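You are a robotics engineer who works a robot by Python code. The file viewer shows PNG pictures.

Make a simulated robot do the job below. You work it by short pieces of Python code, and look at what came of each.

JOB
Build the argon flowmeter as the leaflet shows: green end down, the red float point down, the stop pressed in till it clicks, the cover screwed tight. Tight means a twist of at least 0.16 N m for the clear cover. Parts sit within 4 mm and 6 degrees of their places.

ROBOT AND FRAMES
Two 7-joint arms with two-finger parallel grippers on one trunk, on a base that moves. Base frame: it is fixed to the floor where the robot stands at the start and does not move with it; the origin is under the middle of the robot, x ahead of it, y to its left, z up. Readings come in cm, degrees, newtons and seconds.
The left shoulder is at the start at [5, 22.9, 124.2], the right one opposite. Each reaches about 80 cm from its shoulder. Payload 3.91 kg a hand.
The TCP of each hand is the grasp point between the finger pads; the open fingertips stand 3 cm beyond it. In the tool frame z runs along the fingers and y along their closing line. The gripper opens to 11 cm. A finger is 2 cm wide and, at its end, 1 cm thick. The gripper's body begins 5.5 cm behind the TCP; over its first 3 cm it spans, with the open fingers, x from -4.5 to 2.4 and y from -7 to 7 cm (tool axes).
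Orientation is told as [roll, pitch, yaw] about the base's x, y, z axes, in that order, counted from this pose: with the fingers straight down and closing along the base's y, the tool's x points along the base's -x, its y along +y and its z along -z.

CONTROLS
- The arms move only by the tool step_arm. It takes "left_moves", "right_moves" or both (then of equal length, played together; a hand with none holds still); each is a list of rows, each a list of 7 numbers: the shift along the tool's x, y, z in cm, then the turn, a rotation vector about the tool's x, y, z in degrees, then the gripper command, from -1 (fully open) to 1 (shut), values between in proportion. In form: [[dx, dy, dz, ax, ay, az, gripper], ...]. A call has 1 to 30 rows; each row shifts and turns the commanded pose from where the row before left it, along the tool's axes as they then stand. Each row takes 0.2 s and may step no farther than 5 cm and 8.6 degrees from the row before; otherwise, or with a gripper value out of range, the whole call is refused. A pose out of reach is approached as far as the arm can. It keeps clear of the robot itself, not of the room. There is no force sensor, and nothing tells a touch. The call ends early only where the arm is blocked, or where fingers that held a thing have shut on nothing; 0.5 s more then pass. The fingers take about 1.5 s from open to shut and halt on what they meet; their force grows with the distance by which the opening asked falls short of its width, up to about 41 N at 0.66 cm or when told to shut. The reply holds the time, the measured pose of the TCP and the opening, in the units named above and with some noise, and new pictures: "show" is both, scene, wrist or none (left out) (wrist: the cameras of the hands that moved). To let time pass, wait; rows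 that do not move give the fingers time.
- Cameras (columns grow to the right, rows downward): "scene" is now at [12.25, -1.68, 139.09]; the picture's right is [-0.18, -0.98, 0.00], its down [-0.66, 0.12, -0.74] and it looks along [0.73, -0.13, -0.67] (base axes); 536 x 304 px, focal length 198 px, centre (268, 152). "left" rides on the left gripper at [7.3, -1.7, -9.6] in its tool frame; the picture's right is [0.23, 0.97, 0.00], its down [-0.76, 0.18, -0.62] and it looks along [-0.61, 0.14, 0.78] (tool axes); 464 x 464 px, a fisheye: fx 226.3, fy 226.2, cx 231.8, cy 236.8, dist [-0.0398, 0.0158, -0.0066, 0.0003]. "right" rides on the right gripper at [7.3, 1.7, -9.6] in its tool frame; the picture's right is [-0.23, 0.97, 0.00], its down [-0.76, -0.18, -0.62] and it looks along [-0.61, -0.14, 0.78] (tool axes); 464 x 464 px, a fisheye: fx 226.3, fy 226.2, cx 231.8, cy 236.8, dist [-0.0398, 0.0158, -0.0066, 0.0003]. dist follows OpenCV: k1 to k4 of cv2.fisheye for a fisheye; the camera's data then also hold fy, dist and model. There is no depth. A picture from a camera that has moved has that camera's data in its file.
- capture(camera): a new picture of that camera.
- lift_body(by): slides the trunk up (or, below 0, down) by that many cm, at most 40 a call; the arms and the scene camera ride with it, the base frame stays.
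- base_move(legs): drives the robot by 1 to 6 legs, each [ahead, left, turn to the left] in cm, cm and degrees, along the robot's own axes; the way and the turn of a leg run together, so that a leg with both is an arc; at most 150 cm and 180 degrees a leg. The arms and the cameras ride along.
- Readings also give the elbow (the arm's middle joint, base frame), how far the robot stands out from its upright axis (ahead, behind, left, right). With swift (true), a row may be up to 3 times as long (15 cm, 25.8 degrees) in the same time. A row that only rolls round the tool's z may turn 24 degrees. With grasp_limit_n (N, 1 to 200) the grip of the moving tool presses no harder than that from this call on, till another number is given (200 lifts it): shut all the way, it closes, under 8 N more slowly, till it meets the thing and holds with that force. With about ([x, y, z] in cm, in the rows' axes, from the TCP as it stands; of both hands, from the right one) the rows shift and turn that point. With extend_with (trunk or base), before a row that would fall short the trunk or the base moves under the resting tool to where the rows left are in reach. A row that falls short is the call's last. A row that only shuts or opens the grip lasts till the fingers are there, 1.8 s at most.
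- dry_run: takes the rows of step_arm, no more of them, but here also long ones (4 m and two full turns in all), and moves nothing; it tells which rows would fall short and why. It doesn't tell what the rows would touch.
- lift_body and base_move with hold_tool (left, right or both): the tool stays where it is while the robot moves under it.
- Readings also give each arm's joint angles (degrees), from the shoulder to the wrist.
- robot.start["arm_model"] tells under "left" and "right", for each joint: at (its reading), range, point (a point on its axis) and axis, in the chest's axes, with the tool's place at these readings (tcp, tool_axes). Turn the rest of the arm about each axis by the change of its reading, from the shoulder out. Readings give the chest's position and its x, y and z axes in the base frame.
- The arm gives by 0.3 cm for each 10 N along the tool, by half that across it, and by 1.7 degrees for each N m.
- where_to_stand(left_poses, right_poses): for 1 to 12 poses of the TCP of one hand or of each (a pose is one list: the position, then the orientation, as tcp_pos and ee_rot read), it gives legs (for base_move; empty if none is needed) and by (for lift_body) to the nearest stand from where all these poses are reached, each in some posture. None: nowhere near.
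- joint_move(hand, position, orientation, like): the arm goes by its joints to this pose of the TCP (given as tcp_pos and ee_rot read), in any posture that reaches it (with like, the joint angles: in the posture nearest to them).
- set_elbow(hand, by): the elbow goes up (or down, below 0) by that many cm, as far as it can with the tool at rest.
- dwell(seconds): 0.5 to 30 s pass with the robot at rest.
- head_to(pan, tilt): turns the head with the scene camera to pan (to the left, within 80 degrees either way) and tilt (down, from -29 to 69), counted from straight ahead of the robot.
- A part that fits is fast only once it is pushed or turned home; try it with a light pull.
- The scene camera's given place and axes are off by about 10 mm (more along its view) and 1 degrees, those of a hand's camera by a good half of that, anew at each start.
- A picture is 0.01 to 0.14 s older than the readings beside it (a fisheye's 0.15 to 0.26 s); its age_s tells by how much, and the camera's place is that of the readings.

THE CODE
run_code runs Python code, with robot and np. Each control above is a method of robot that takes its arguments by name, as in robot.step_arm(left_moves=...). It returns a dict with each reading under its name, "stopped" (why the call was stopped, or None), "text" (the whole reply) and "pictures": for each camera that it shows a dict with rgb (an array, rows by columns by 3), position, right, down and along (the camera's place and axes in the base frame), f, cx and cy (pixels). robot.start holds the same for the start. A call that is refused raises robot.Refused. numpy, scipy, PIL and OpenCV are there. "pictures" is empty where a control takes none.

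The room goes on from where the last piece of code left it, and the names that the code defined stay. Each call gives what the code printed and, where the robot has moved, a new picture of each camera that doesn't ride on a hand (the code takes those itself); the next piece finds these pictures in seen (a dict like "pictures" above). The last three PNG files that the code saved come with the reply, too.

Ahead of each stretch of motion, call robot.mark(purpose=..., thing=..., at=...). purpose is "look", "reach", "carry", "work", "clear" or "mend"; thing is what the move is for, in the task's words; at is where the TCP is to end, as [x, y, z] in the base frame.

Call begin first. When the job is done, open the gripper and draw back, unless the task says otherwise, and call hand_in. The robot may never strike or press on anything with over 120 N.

Request:
begin()

```text
The code runs in /workdir/runs/start0.
clock: 0.0
left_tcp_pos: [34.56, 7.29, 116.98]
left_ee_rot: [-0.2, 0.0, 0.1]
left_width: 10.99
left_joint angles: [106.7, 30.7, -84.4, 116.8, 109.2, -95.8, 87.9]
left_elbow: [31.35, 36.86, 132.15]
right_tcp_pos: [30.49, -17.69, 120.83]
right_ee_rot: [0.0, 0.0, -0.1]
right_width: 11.0
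right_joint angles: [92.6, 46.7, -57.5, 127.9, -65.8, 115.2, -92.7]
right_elbow: [27.2, -44.25, 126.39]
trunk travel left (down, up): [-46.2, 4.1]
robot x, y, heading: [0.01, 0.62, -0.1]
stands out: [39.1, 29.5, 42.9, 51.3]
chest position: [0.14, -0.06, 124.2]
chest axes: [[1.0, 0.0, 0.0], [0.0, 1.0, 0.0], [0.0, 0.0, 1.0]]
head pan, tilt: [-10.3, 42.1]
at 0 s; pictures: scene
```

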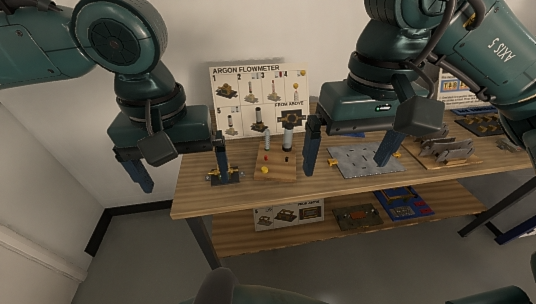

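```python
from PIL import Image
import cv2, json
print({k:(v if k not in('pictures','arm_model') else '..') for k,v in robot.start.items() if k!='text'})
print(robot.start['arm_model'])
def save(p,name,scale=1,crop=None):
    im=Image.fromarray(np.asarray(p['rgb']).astype(np.uint8))
    if crop: im=im.crop(crop)
    if scale!=1: im=im.resize((int(im.width*scale),int(im.height*scale)),Image.BICUBIC)
    im.save(name)
P={}
for c in ['scene','left','right']:
    r=robot.capture(camera=c); p=r['pictures'][c]; P[c]=p
    print(c,{k:v for k,v in p.items() if k!='rgb'})
save(P['scene'],'s.png',6,(170,50,350,200))
save(P['left'],'l.png',2);save(P['right'],'r.png',2)
```

```text
{'stopped': None, 'clock': 0.0, 'left_tcp_pos': [34.56, 7.29, 116.98], 'left_ee_rot': [-0.2, 0.0, 0.1], 'left_width': 10.99, 'left_joint angles': [106.7, 30.7, -84.4, 116.8, 109.2, -95.8, 87.9], 'left_elbow': [31.35, 36.86, 132.15], 'right_tcp_pos': [30.49, -17.69, 120.83], 'right_ee_rot': [0.0, 0.0, -0.1], 'right_width': 11.0, 'right_joint angles': [92.6, 46.7, -57.5, 127.9, -65.8, 115.2, -92.7], 'right_elbow': [27.2, -44.25, 126.39], 'trunk travel left (down, up)': [-46.2, 4.1], 'robot x, y, heading': [0.01, 0.62, -0.1], 'stands out': [39.1, 29.5, 42.9, 51.3], 'chest position': [0.14, -0.06, 124.2], 'chest axes': [[1.0, 0.0, 0.0], [0.0, 1.0, 0.0], [0.0, 0.0, 1.0]], 'head pan, tilt': [-10.3, 42.1], 'pictures': '..', 'arm_model': '..'}
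{'left': {'at': [106.65, 30.72, -84.42, 116.78, 109.24, -95.81, 87.87], 'range': [[-66.0, 170.0], [-23.0, 147.0], [-147.0, 147.0], [2.0, 144.0], [-164.0, 164.0], [-115.0, 115.0], [-172.0, 172.0]], 'point': [[5.0, 16.46, 0.0], [5.0, 22.9, 0.0], [12.66, 27.65, 2.29], [31.45, 37.02, 8.12], [33.71, 27.62, 9.75], [34.5, 7.34, 11.83], [34.5, 7.34, 6.33]], 'axis': [[0.0, -1.0, 0.0], [-0.2866, 0.0, 0.9581], [-0.8237, -0.5108, -0.2464], [0.3328, -0.0835, -0.9393], [-0.0388, 0.994, -0.1021], [-0.9992, -0.0389, 0.0004], [0.0003, 0.0009, 1.0]], 'slides': [False, False, False, False, False, False, False], 'tcp': [34.49, 7.33, -7.17], 'tool_axes': [[-1.0, -0.0018, 0.0003], [-0.0018, 1.0, -0.0009], [-0.0003, -0.0009, -1.0]]}, 'right': {'at': [92.6, 46.71, -57.54, 127.93, -65.77, 115.16, -92.73], 'range': [[-66.0, 170.0], [-23.0, 147.0], [-147.0, 147.0], [2.0, 144.0], [-164.0, 164.0], [-115.0, 115.0], [-172.0, 172.0]], 'point': [[5.0, -16.46, 0.0], [5.0, -22.9, 0.0], [11.37, -29.67, 0.29], [27.41, -44.31, 2.09], [29.64, -36.07, 6.92], [30.53, -17.63, 15.61], [30.53, -17.63, 10.11]], 'axis': [[0.0, -1.0, 0.0], [0.0454, 0.0, -0.999], [0.685, -0.7279, 0.0311], [-0.4286, -0.368, 0.8252], [0.0436, 0.9038, 0.4258], [-0.9988, 0.0482, 0.0001], [-0.0001, 0.0007, -1.0]], 'slides': [False, False, False, False, False, False, False], 'tcp': [30.53, -17.62, -3.39], 'tool_axes': [[-1.0, 0.0005, 0.0001], [0.0005, 1.0, 0.0007], [-0.0001, 0.0007, -1.0]]}}
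scene {'position': array([ 12.25,  -1.68, 139.09]), 'right': array([-0.1781, -0.984 ,  0.    ]), 'down': array([-0.6603,  0.1195, -0.7414]), 'along': array([ 0.7296, -0.132 , -0.671 ]), 'f': 198.5, 'cx': 268.0, 'cy': 152.0, 'age_s': 0.03}
left {'position': array([ 27.24,   5.65, 126.51]), 'right': array([-0.2289,  0.9734, -0.0012]), 'down': array([0.7615, 0.1798, 0.6227]), 'along': array([ 0.6064,  0.1416, -0.7825]), 'f': 226.3, 'cx': 231.8, 'cy': 236.8, 'fy': 226.2, 'dist': array([-0.0398,  0.0158, -0.0066,  0.0003]), 'model': 'fisheye', 'age_s': 0.194}
right {'position': array([ 23.37, -15.89, 130.32]), 'right': array([0.2272, 0.9738, 0.001 ]), 'down': array([ 0.7614, -0.1783,  0.6233]), 'along': array([ 0.6072, -0.1408, -0.782 ]), 'f': 226.3, 'cx': 231.8, 'cy': 236.8, 'fy': 226.2, 'dist': array([-0.0398,  0.0158, -0.0066,  0.0003]), 'model': 'fisheye', 'age_s': 0.256}
at 0 s; pictures: s.png, l.png, r.png
```

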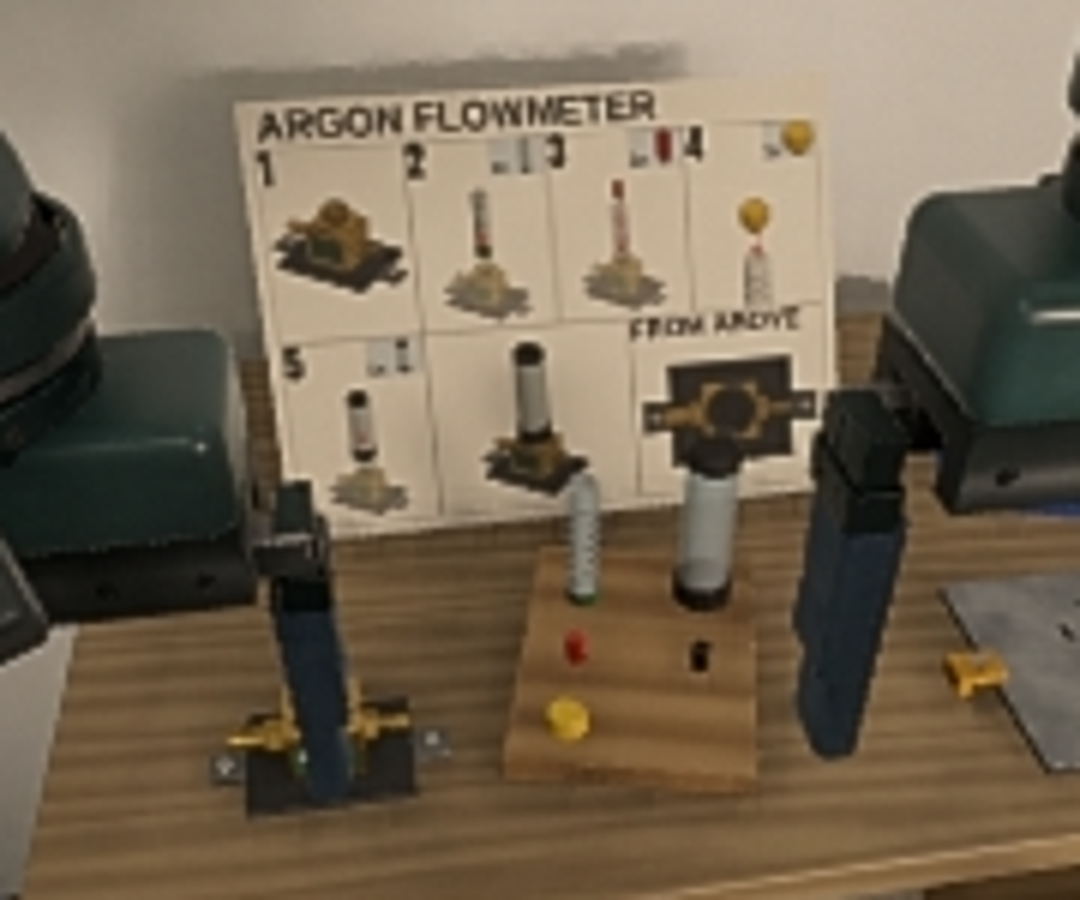

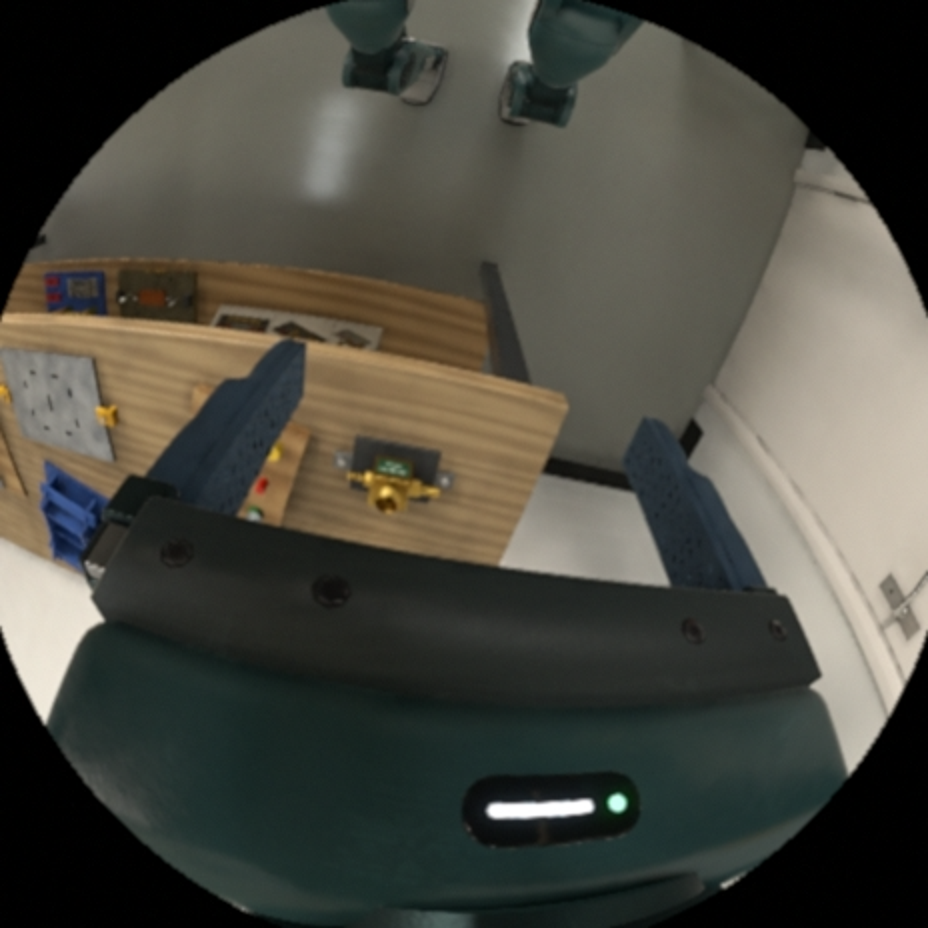

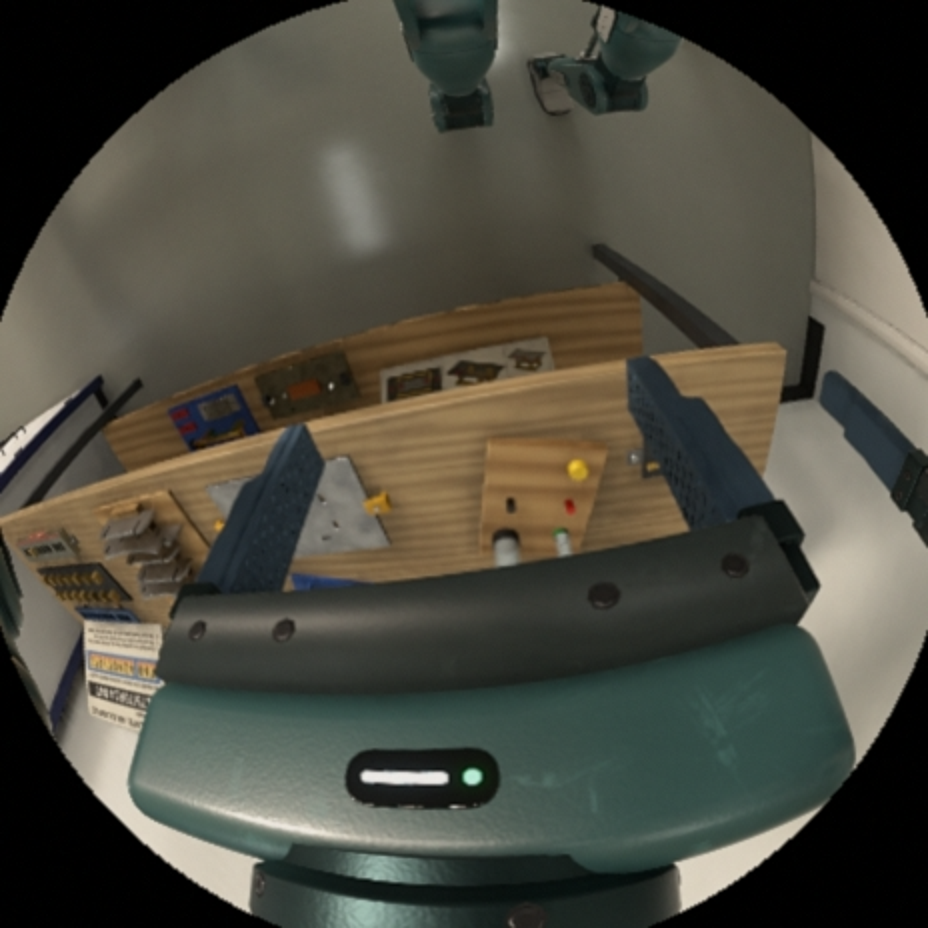

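```python
from scipy.spatial.transform import Rotation as Rot
def ray(p,u,v):
    if p.get('model')=='fisheye':
        K=np.array([[p['f'],0,p['cx']],[0,p['fy'],p['cy']],[0,0,1]])
        xd=(u-p['cx'])/p['f']; yd=(v-p['cy'])/p['fy']; td=np.hypot(xd,yd); k=p['dist']; t=td
        for i in range(20):
            t=td/(1+k[0]*t**2+k[1]*t**4+k[2]*t**6+k[3]*t**8)
        s=np.sin(t)/max(td,1e-9)
        d=np.array([xd*s,yd*s,np.cos(t)])
    else:
        d=np.array([(u-p['cx'])/p['f'],(v-p['cy'])/p['f'],1.])
    d=d[0]*np.array(p['right'])+d[1]*np.array(p['down'])+d[2]*np.array(p['along'])
    return np.array(p['position'],float),d/np.linalg.norm(d)
def proj(p,X):
    X=np.asarray(X,float)-np.array(p['position'])
    x=X@np.array(p['right']);y=X@np.array(p['down']);z=X@np.array(p['along'])
    if p.get('model')=='fisheye':
        r=np.hypot(x,y);t=np.arctan2(r,z);k=p['dist']
        td=t*(1+k[0]*t**2+k[1]*t**4+k[2]*t**6+k[3]*t**8)
        return np.stack([p['cx']+p['f']*td*x/np.maximum(r,1e-9),p['cy']+p['fy']*td*y/np.maximum(r,1e-9)],-1)
    return np.stack([p['cx']+p['f']*x/z,p['cy']+p['f']*y/z],-1)
def tri(obs):
    A=np.zeros((3,3));b=np.zeros(3);R=[]
    for p,u,v in obs:
        o,d=ray(p,u,v);M=np.eye(3)-np.outer(d,d);A+=M;b+=M@o;R.append((o,M))
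    X=np.linalg.solve(A,b)
    return X.round(2),[round(float(np.linalg.norm(M@(X-o))),2) for o,M in R]
def onz(p,u,v,z):
    o,d=ray(p,u,v);return (o+d*(z-o[2])/d[2]).round(2)
S,L,R_=P['scene'],P['left'],P['right']
sc=lambda x,y:(x/6+170-.5,y/6+50-.5)
print('yellow',tri([(S,*sc(568,718)),(R_,288.3,234.3),(L,136.5,226)]))
print('red',tri([(S,*sc(574,648)),(R_,284.7,253),(L,130.5,242.5)]))
print('black',tri([(S,*sc(699,655)),(R_,255,252.3)]))
print('green',tri([(S,*sc(582,598)),(R_,280,265.5),(L,127,256)]))
print('table corner',tri([(S,171,213),(R_,391,172),(L,283,197)]))
print('bolt R',tri([(S,*sc(432,740)),(R_,317,228.5),(L,171,230)]))
print('bolt L',tri([(S,*sc(226,766)),(L,222.5,240)]))
save(S,'s.png',2.5)
save(L,'l.png',7,(110,190,250,280));save(R_,'r.png',8,(220,200,350,300))
```

```text
yellow (array([60.61, -9.45, 86.04]), [0.5, 0.37, 0.18])
red (array([ 65.69, -10.91,  86.96]), [0.66, 0.33, 0.36])
black (array([ 67.63, -19.22,  82.9 ]), [0.32, 0.32])
green (array([ 71.1 , -12.47,  86.36]), [0.74, 0.44, 0.36])
table corner (array([47.24, 20.76, 85.59]), [1.28, 0.72, 1.03])
bolt R (array([61.59, -1.19, 84.42]), [0.59, 0.25, 0.36])
bolt L (array([57.94, 10.57, 88.91]), [0.25, 0.25])
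at 0 s; pictures: s.png, l.png, r.png
```

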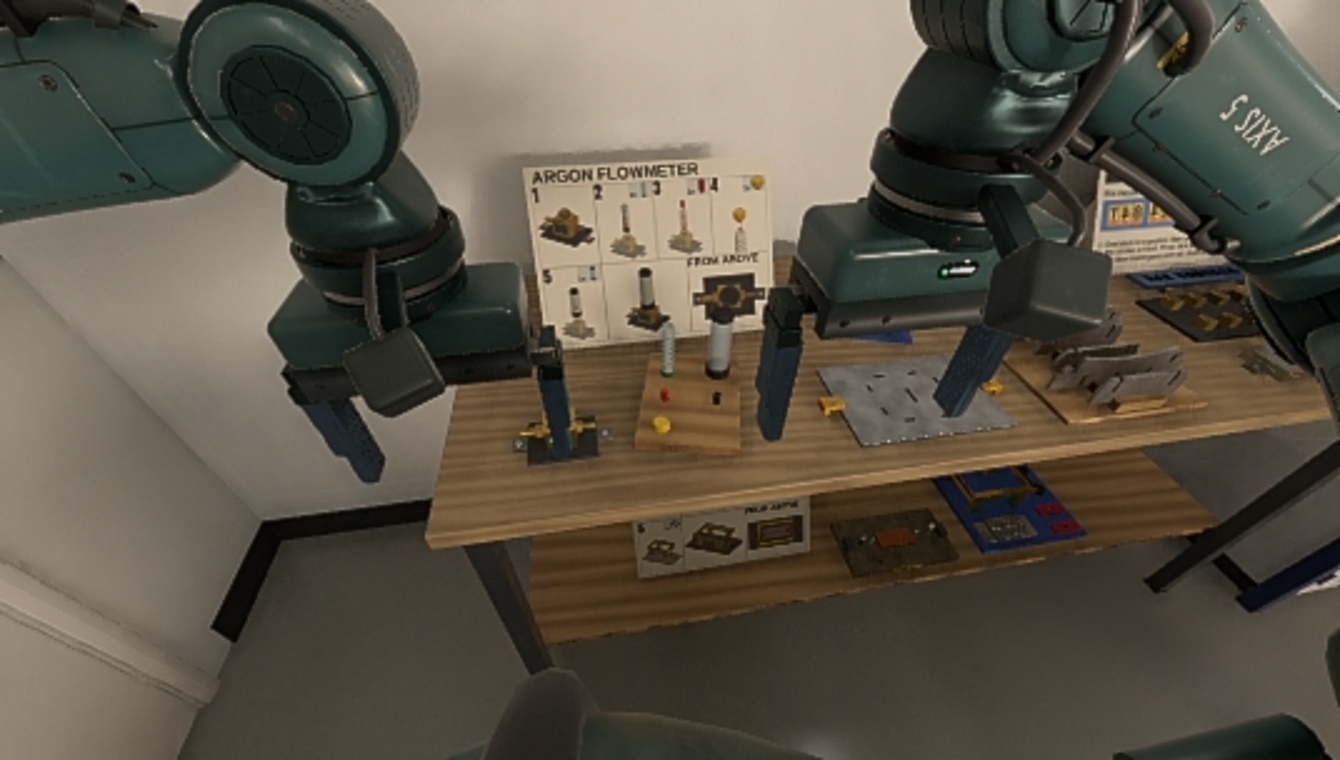

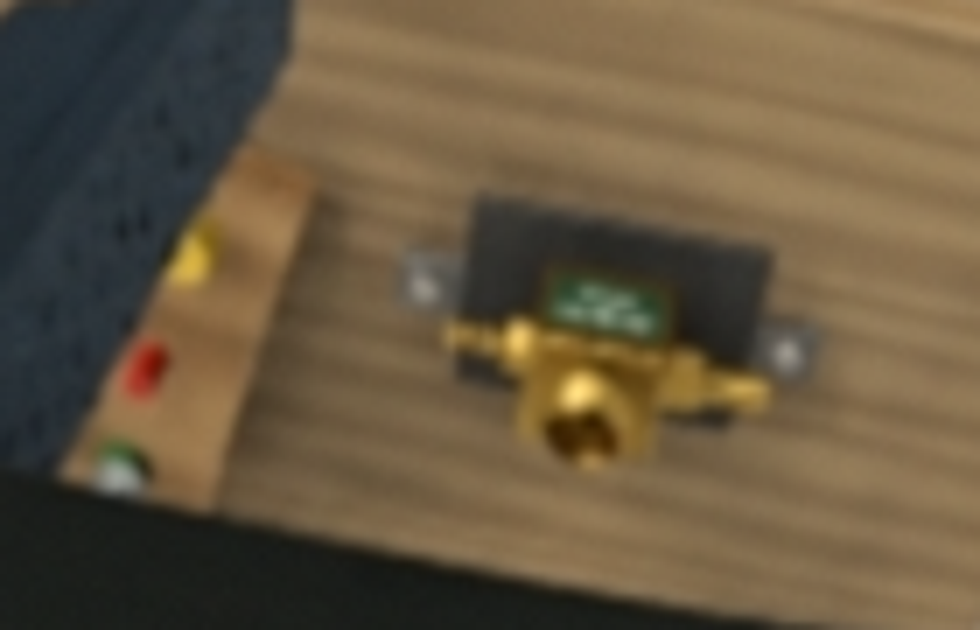

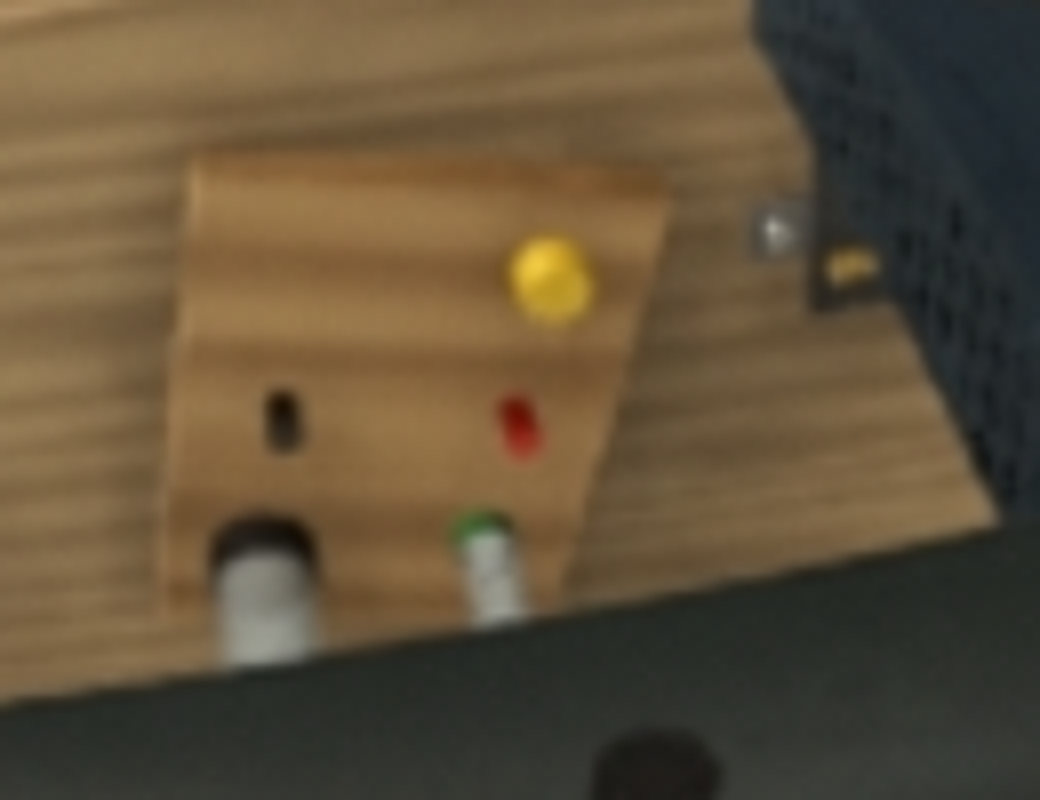

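```python
for uv in [(171,213),(300,196),(420,177),(530,161),(217,143),(310,133)]: print(uv,onz(S,*uv,84))
print('feet',onz(L,215,50,0),onz(L,258,62,0),onz(R_,280,56,0))
print('shelf',tri([(S,215,257),(R_,319,141)]), 'leg foot',tri([(L,244,132),(R_,298,124)]))
poses=[[71,-12,94,0,0,0],[60,4.5,96,0,0,0],[66,-11,89,0,0,0],[72,-20,96,0,0,0],[72,-20,113,0,0,0],[60,4.5,114,0,0,0]]
print(robot.where_to_stand(right_poses=poses)['text'])
print(robot.where_to_stand(left_poses=poses)['text'])
def avg(cam,n=8):
    ps=[robot.capture(camera=cam) for i in range(n)]
    pp=[r['pictures'][cam] for r in ps]
    p=dict(pp[0]); p['rgb']=np.mean([q['rgb'].astype(float) for q in pp],0)
    for k in ['position','right','down','along']: p[k]=np.mean([q[k] for q in pp],0)
    p['sd']=np.std([q['position'] for q in pp],0); p['last']=ps[-1]
    return p
A=avg('scene',12); print(A['sd'],A['last']['text'])
save(A,'s.png',9,(200,55,320,185))
```

```text
(171, 213) [49.87 21.95 84.  ]
(300, 196) [ 48.82 -19.1   84.  ]
(420, 177) [ 49.01 -64.41  84.  ]
(530, 161) [  48.57 -113.12   84.  ]
(217, 143) [81.85  8.29 84.  ]
(310, 133) [ 81.58 -33.96  84.  ]
feet [ 7.56 -8.02  0.  ] [ 9.31 15.24  0.  ] [ 9.27 14.17  0.  ]
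shelf (array([53.15, 16.83, 36.39]), [0.44, 0.44]) leg foot (array([52.81, 18.66, -6.22]), [0.34, 0.34])
legs: [[15.0, 0.0, 0.0], [0.0, 0.0, 15.0]]
by: 0.0
legs: [[22.5, -30.0, 0.0]]
by: 0.0
[0.00000000e+00 0.00000000e+00 2.84217094e-14] taken
at 0 s; pictures: scene, s.png
```

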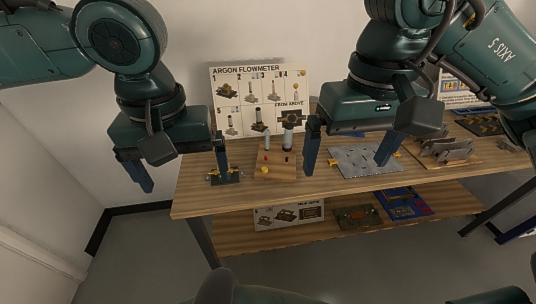

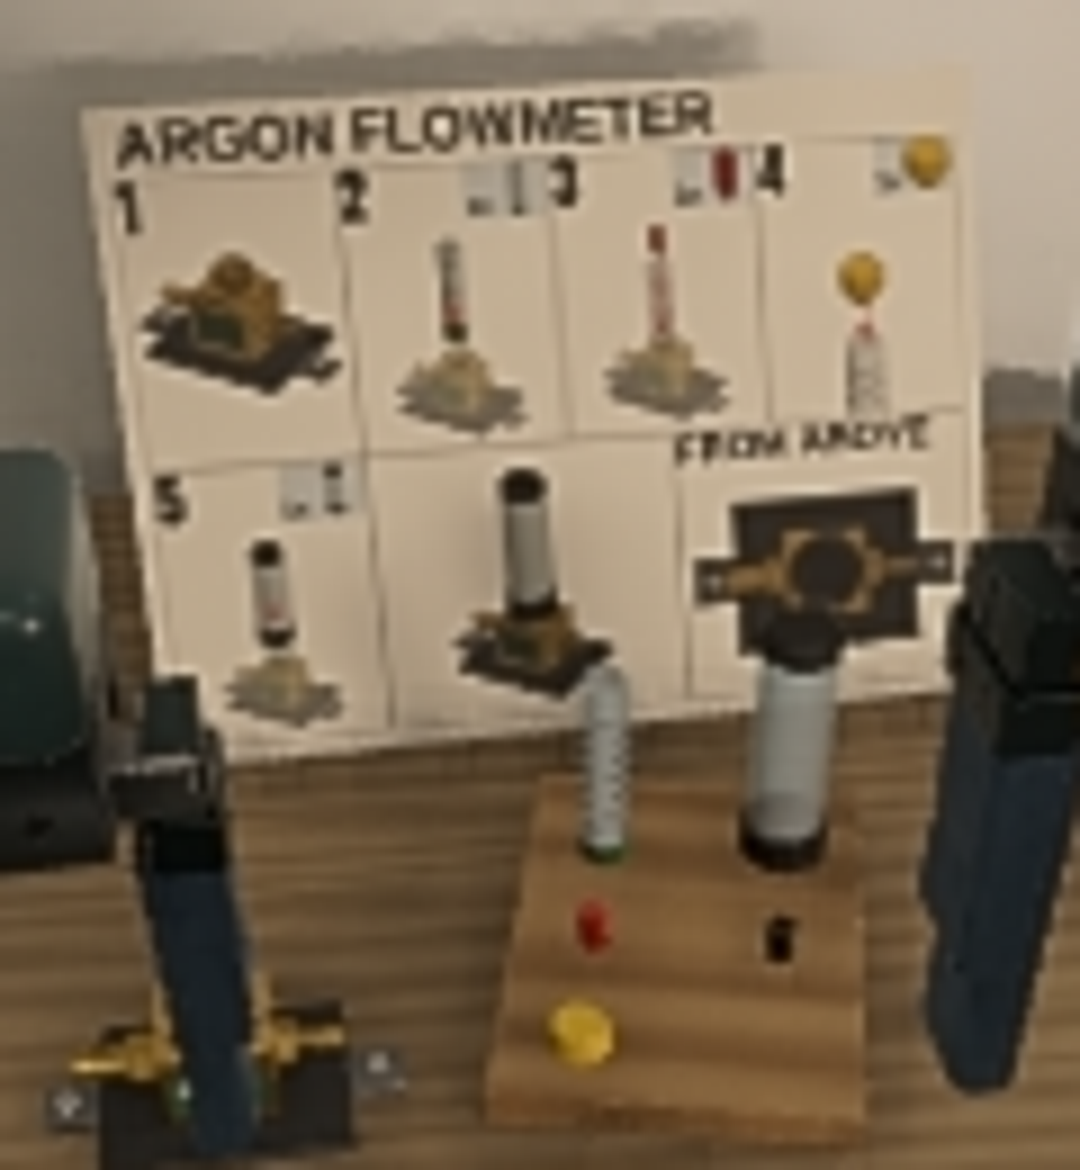

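```python
from scipy.optimize import least_squares
AM=robot.start['arm_model']
R0=np.diag([-1.,1,-1])
def Rof(rpy): return Rot.from_euler('xyz',rpy,degrees=True).as_matrix()@R0
def rpyof(R): return Rot.from_matrix(R@R0.T).as_euler('xyz',degrees=True)
def fk(h,q):
    m=AM[h];R=np.eye(3);t=np.zeros(3);pts=[]
    for i in range(7):
        a=np.array(m['axis'][i]);p=np.array(m['point'][i]);pts.append(R@p+t)
        Ri=Rot.from_rotvec(a/np.linalg.norm(a)*np.radians(q[i]-m['at'][i])).as_matrix()
        t=R@(p-Ri@p)+t;R=R@Ri
    return R@np.array(m['tcp'])+t,R@np.array(m['tool_axes']).T,pts
def ik(h,pos,rpy,chest,head=0,q0=None,w=0.01):
    m=AM[h];rg=np.array(m['range']);Rc=Rot.from_euler('z',head,degrees=True).as_matrix()
    p=Rc.T@(np.array(pos)-chest);R=Rc.T@Rof(rpy)
    q0=np.clip(np.array(m['at'] if q0 is None else q0,float),rg[:,0]+1,rg[:,1]-1)
    def f(q):
        a,b,_=fk(h,q);return np.r_[a-p,20*Rot.from_matrix(b@R.T).as_rotvec(),w*(q-q0)*.3]
    s=least_squares(f,q0,bounds=(rg[:,0],rg[:,1]))
    return s.x,np.linalg.norm(s.fun[:6]),Rc@fk(h,s.x)[2][3]+chest
np.set_printoptions(suppress=True,precision=2,linewidth=160)
for chest in [(20,0,124.2),(22,4,124.2),(22,4,118),(24,4,112)]:
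    print(chest);q=None
    for p in poses:
        q,e,el=ik('right',p[:3],p[3:],np.array(chest),0,q);print(p,q.round(0),round(e,2),el.round(0))
print(onz(S,230,268,100),onz(S,230,268,50),onz(S,300,287,125))
```

```text
(20, 0, 124.2)
[71, -12, 94, 0, 0, 0] [  73.   27.  -85.   82. -104.   85. -125.] 0.0 [ 52. -35. 116.]
[60, 4.5, 96, 0, 0, 0] [  72.    8.  -87.   92. -107.   91.  -97.] 0.0 [ 55. -25. 115.]
[66, -11, 89, 0, 0, 0] [  68.   29.  -89.   91. -110.   80. -117.] 0.0 [ 51. -36. 114.]
[72, -20, 96, 0, 0, 0] [  75.   38.  -84.   84. -102.   86. -134.] 0.0 [ 50. -40. 118.]
[72, -20, 113, 0, 0, 0] [  91.   37.  -77.   85.  -91.  104. -132.] 0.0 [ 51. -40. 125.]
[60, 4.5, 114, 0, 0, 0] [ 93.   7. -78.  92. -86. 102. -94.] 0.0 [ 56. -25. 126.]
(22, 4, 124.2)
[71, -12, 94, 0, 0, 0] [  71.   35.  -84.   90. -105.   85. -125.] 0.0 [ 52. -35. 116.]
[60, 4.5, 96, 0, 0, 0] [  71.   15.  -86.  102. -109.   93.  -95.] 0.0 [ 56. -25. 114.]
[66, -11, 89, 0, 0, 0] [  66.   37.  -88.   98. -111.   80. -118.] 0.0 [ 51. -36. 114.]
[72, -20, 96, 0, 0, 0] [  73.   45.  -83.   90. -102.   86. -136.] 0.0 [ 49. -40. 118.]
[72, -20, 113, 0, 0, 0] [  90.   45.  -75.   91.  -90.  104. -134.] 0.0 [ 50. -39. 125.]
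[60, 4.5, 114, 0, 0, 0] [ 93.  14. -77. 102. -84. 103. -91.] 0.0 [ 57. -25. 126.]
(22, 4, 118)
[71, -12, 94, 0, 0, 0] [  76.   36.  -80.   93. -101.   92. -124.] 0.0 [ 52. -36. 112.]
[60, 4.5, 96, 0, 0, 0] [  77.   15.  -82.  104. -101.   98.  -93.] 0.0 [ 57. -25. 111.]
[66, -11, 89, 0, 0, 0] [  71.   39.  -85.  103. -105.   87. -116.] 0.0 [ 51. -37. 110.]
[72, -20, 96, 0, 0, 0] [  79.   46.  -79.   92.  -98.   93. -135.] 0.0 [ 49. -40. 114.]
[72, -20, 113, 0, 0, 0] [  96.   43.  -73.   87.  -87.  111. -135.] 0.0 [ 51. -38. 121.]
[60, 4.5, 114, 0, 0, 0] [100.  13. -74.  98. -77. 107. -92.] 0.0 [ 57. -24. 124.]
(24, 4, 112)
[71, -12, 94, 0, 0, 0] [  81.   38.  -76.   99.  -96.   99. -120.] 0.0 [ 54. -37. 108.]
[60, 4.5, 96, 0, 0, 0] [ 83.  15. -78. 108. -93. 102. -87.] 0.0 [ 59. -25. 109.]
[66, -11, 89, 0, 0, 0] [  76.   42.  -81.  111. -100.   94. -112.] 0.0 [ 53. -38. 106.]
[72, -20, 96, 0, 0, 0] [  83.   48.  -76.   98.  -93.  100. -131.] 0.0 [ 51. -41. 110.]
[72, -20, 113, 0, 0, 0] [ 106.   43.  -76.   86.  -79.  115. -133.] 0.0 [ 52. -38. 119.]
[60, 4.5, 114, 0, 0, 0] [112.  13. -76.  95. -66. 106. -92.] 0.0 [ 57. -24. 124.]
[ 25.62   2.79 100.  ] [42.73  8.5  50.  ] [ 15.27  -4.19 125.  ]
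at 0 s; pictures: none, as the robot has not moved
```

```python
robot.mark(purpose="reach",thing="tube with the green end",at=[51.5,-17,120.8])
r=robot.base_move(legs=[[21,0.5,0]]);print(r['text'])
S1=avg('scene',8);L1=avg('left',8);R1=avg('right',8)
print(L1['sd'],R1['sd'])
save(S1,'s.png',5,(170,10,400,260));save(L1,'l.png',2);save(R1,'r.png',2)
```

```text
clock: 2.2
left_tcp_pos: [55.97, 7.59, 116.98]
left_ee_rot: [-0.1, -0.1, -0.4]
left_width: 10.99
left_joint angles: [106.7, 30.7, -84.4, 116.8, 109.2, -95.8, 87.9]
left_elbow: [52.88, 37.13, 132.37]
right_tcp_pos: [51.83, -17.25, 120.69]
right_ee_rot: [0.1, -0.1, -0.3]
right_width: 11.0
right_joint angles: [92.6, 46.7, -57.5, 127.9, -65.8, 115.2, -92.7]
right_elbow: [48.57, -43.73, 126.26]
trunk travel left (down, up): [-46.2, 4.1]
robot x, y, heading: [21.63, 0.28, -0.3]
stands out: [39.1, 29.5, 42.9, 51.3]
chest position: [21.39, 0.34, 124.1]
chest axes: [[1.0, -0.0045, 0.0004], [0.0045, 1.0, 0.0], [-0.0004, 0.0, 1.0]]
head pan, tilt: [-10.3, 42.1]
[0. 0. 0.] [0. 0. 0.]
at 2 s; pictures: scene, s.png, l.png, r.png
```

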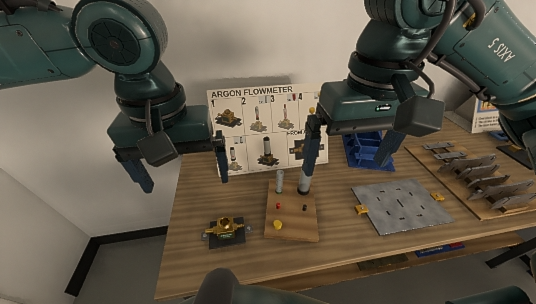

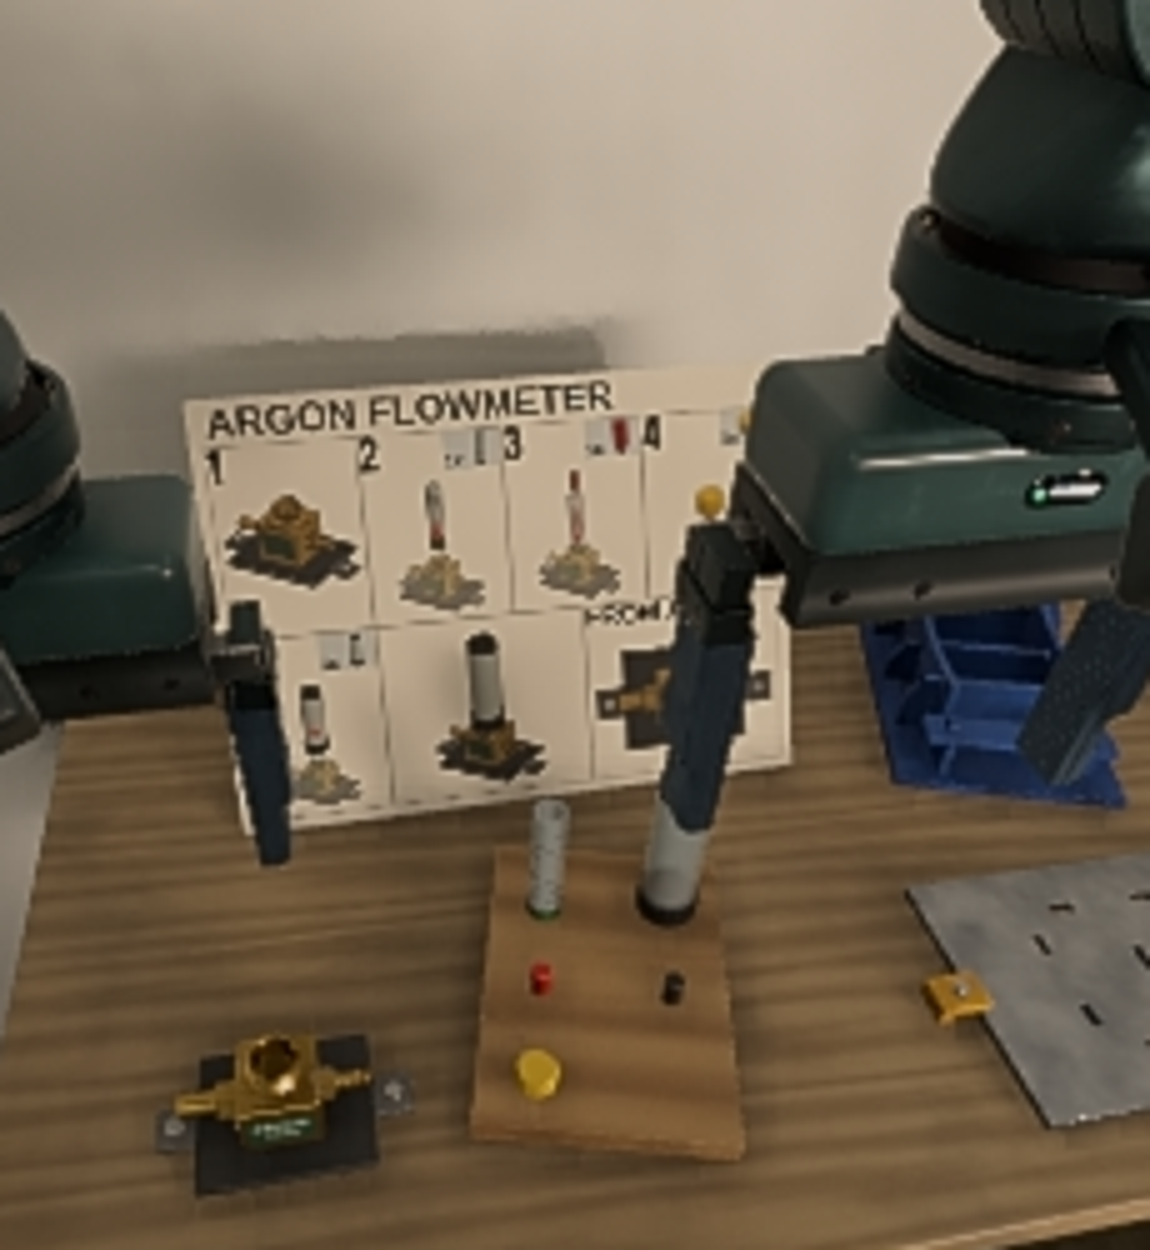

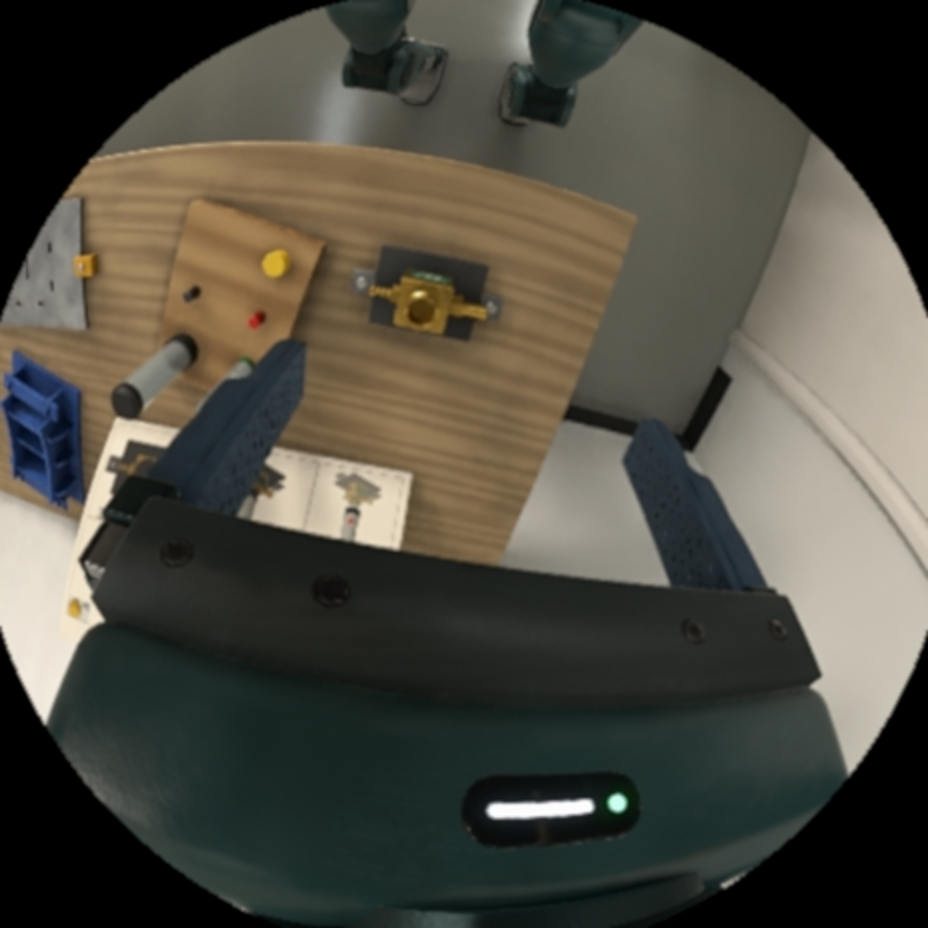

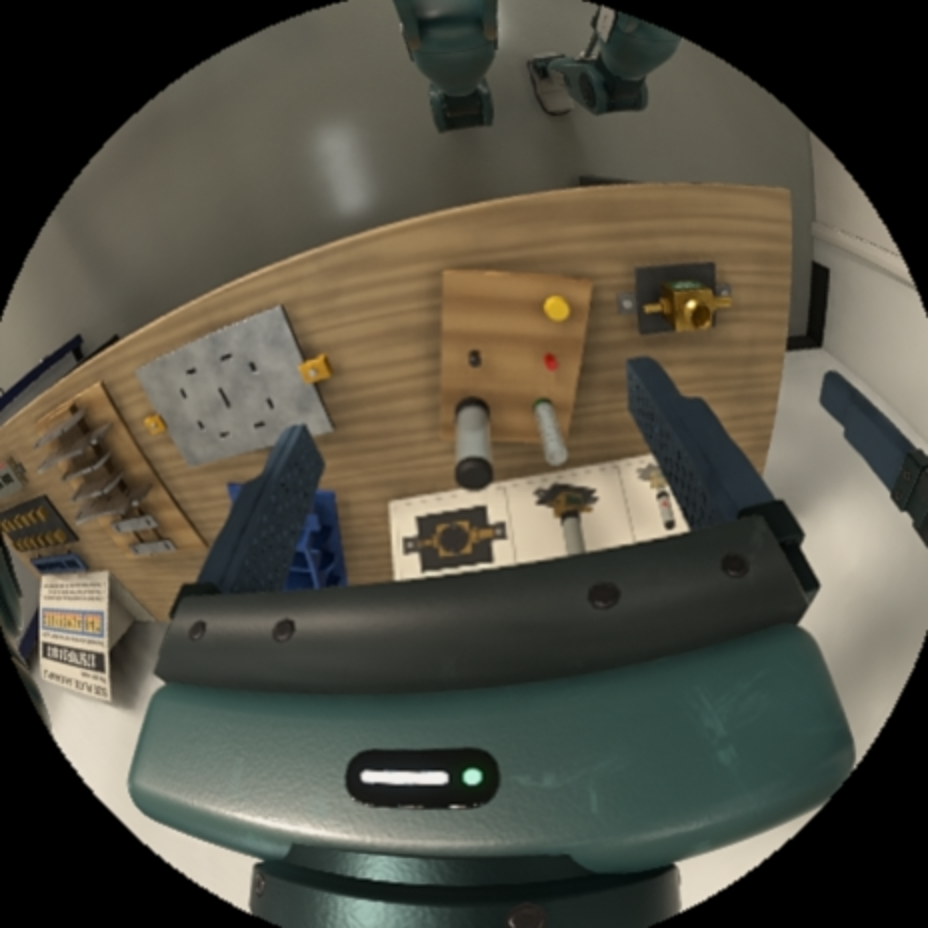

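```python
def Rc(p): 
    M=np.array([p['right'],p['down'],p['along']]).T;u,s,v=np.linalg.svd(M);return u@v
np.set_printoptions(suppress=True,precision=3,linewidth=160)
for a,b in [(S,S1),(L,L1),(R_,R1)]:
    D=Rc(b)@Rc(a).T
    print(b['position'],b['position']-D@a['position'],Rot.from_matrix(D).as_rotvec(degrees=True))
from PIL import ImageDraw
def zoom(p,c,half=30,scale=10,pts=None,lines=None,gain=1.0):
    hx,hy=(half,half) if np.isscalar(half) else half
    x0,y0=int(round(c[0]-hx)),int(round(c[1]-hy))
    a=np.asarray(p['rgb'],np.float32)
    M=np.array([[scale,0,(-x0+.5)*scale-.5],[0,scale,(-y0+.5)*scale-.5]],float)
    a=cv2.warpAffine(a,M,(int(2*hx*scale),int(2*hy*scale)),flags=cv2.INTER_CUBIC)
    a=255*(np.clip(a,0,255)/255)**(1/gain)
    im=Image.fromarray(a.astype(np.uint8));d=ImageDraw.Draw(im)
    T=lambda u,v:((u-x0+.5)*scale-.5,(v-y0+.5)*scale-.5)
    for u in range((x0//10+1)*10,x0+2*hx,10):
        x=T(u,0)[0];d.line([(x,0),(x,7)],fill='cyan');d.text((x+2,5),str(u),fill='cyan')
    for v in range((y0//10+1)*10,y0+2*hy,10):
        y=T(0,v)[1];d.line([(0,y),(7,y)],fill='cyan');d.text((8,y-5),str(v),fill='cyan')
    for q in (pts if pts is not None else []):
        x,y=T(*q);d.line([(x-4,y),(x+4,y)],fill='magenta');d.line([(x,y-4),(x,y+4)],fill='magenta')
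    for l in (lines or []):
        for q in l:
            x,y=T(*q);d.ellipse([x-.8,y-.8,x+.8,y+.8],fill='cyan')
    return im
def tile(ims,name,cols=None):
    cols=cols or len(ims);w=max(i.width for i in ims);h=max(i.height for i in ims)
    o=Image.new('RGB',(w*cols,h*((len(ims)+cols-1)//cols)))
    for k,i in enumerate(ims): o.paste(i,(w*(k%cols),h*(k//cols)))
    o.save(name)
zoom(R1,(295,185),(80,65),8).save('r.png')
zoom(L1,(155,152),(105,60),7).save('l.png')
zoom(S1,(260,210),(65,45),10).save('s.png')
```

```text
[ 33.63  -1.34 139.09] [21.455  0.397 -0.006] [ 0.001 -0.028 -0.261]
[ 48.55   6.   126.54] [21.392  0.324  0.013] [-0.064 -0.048 -0.244]
[ 44.67 -15.62 130.21] [21.402  0.229 -0.133] [-0.064 -0.014 -0.255]
at 2 s; pictures: r.png, l.png, s.png
```

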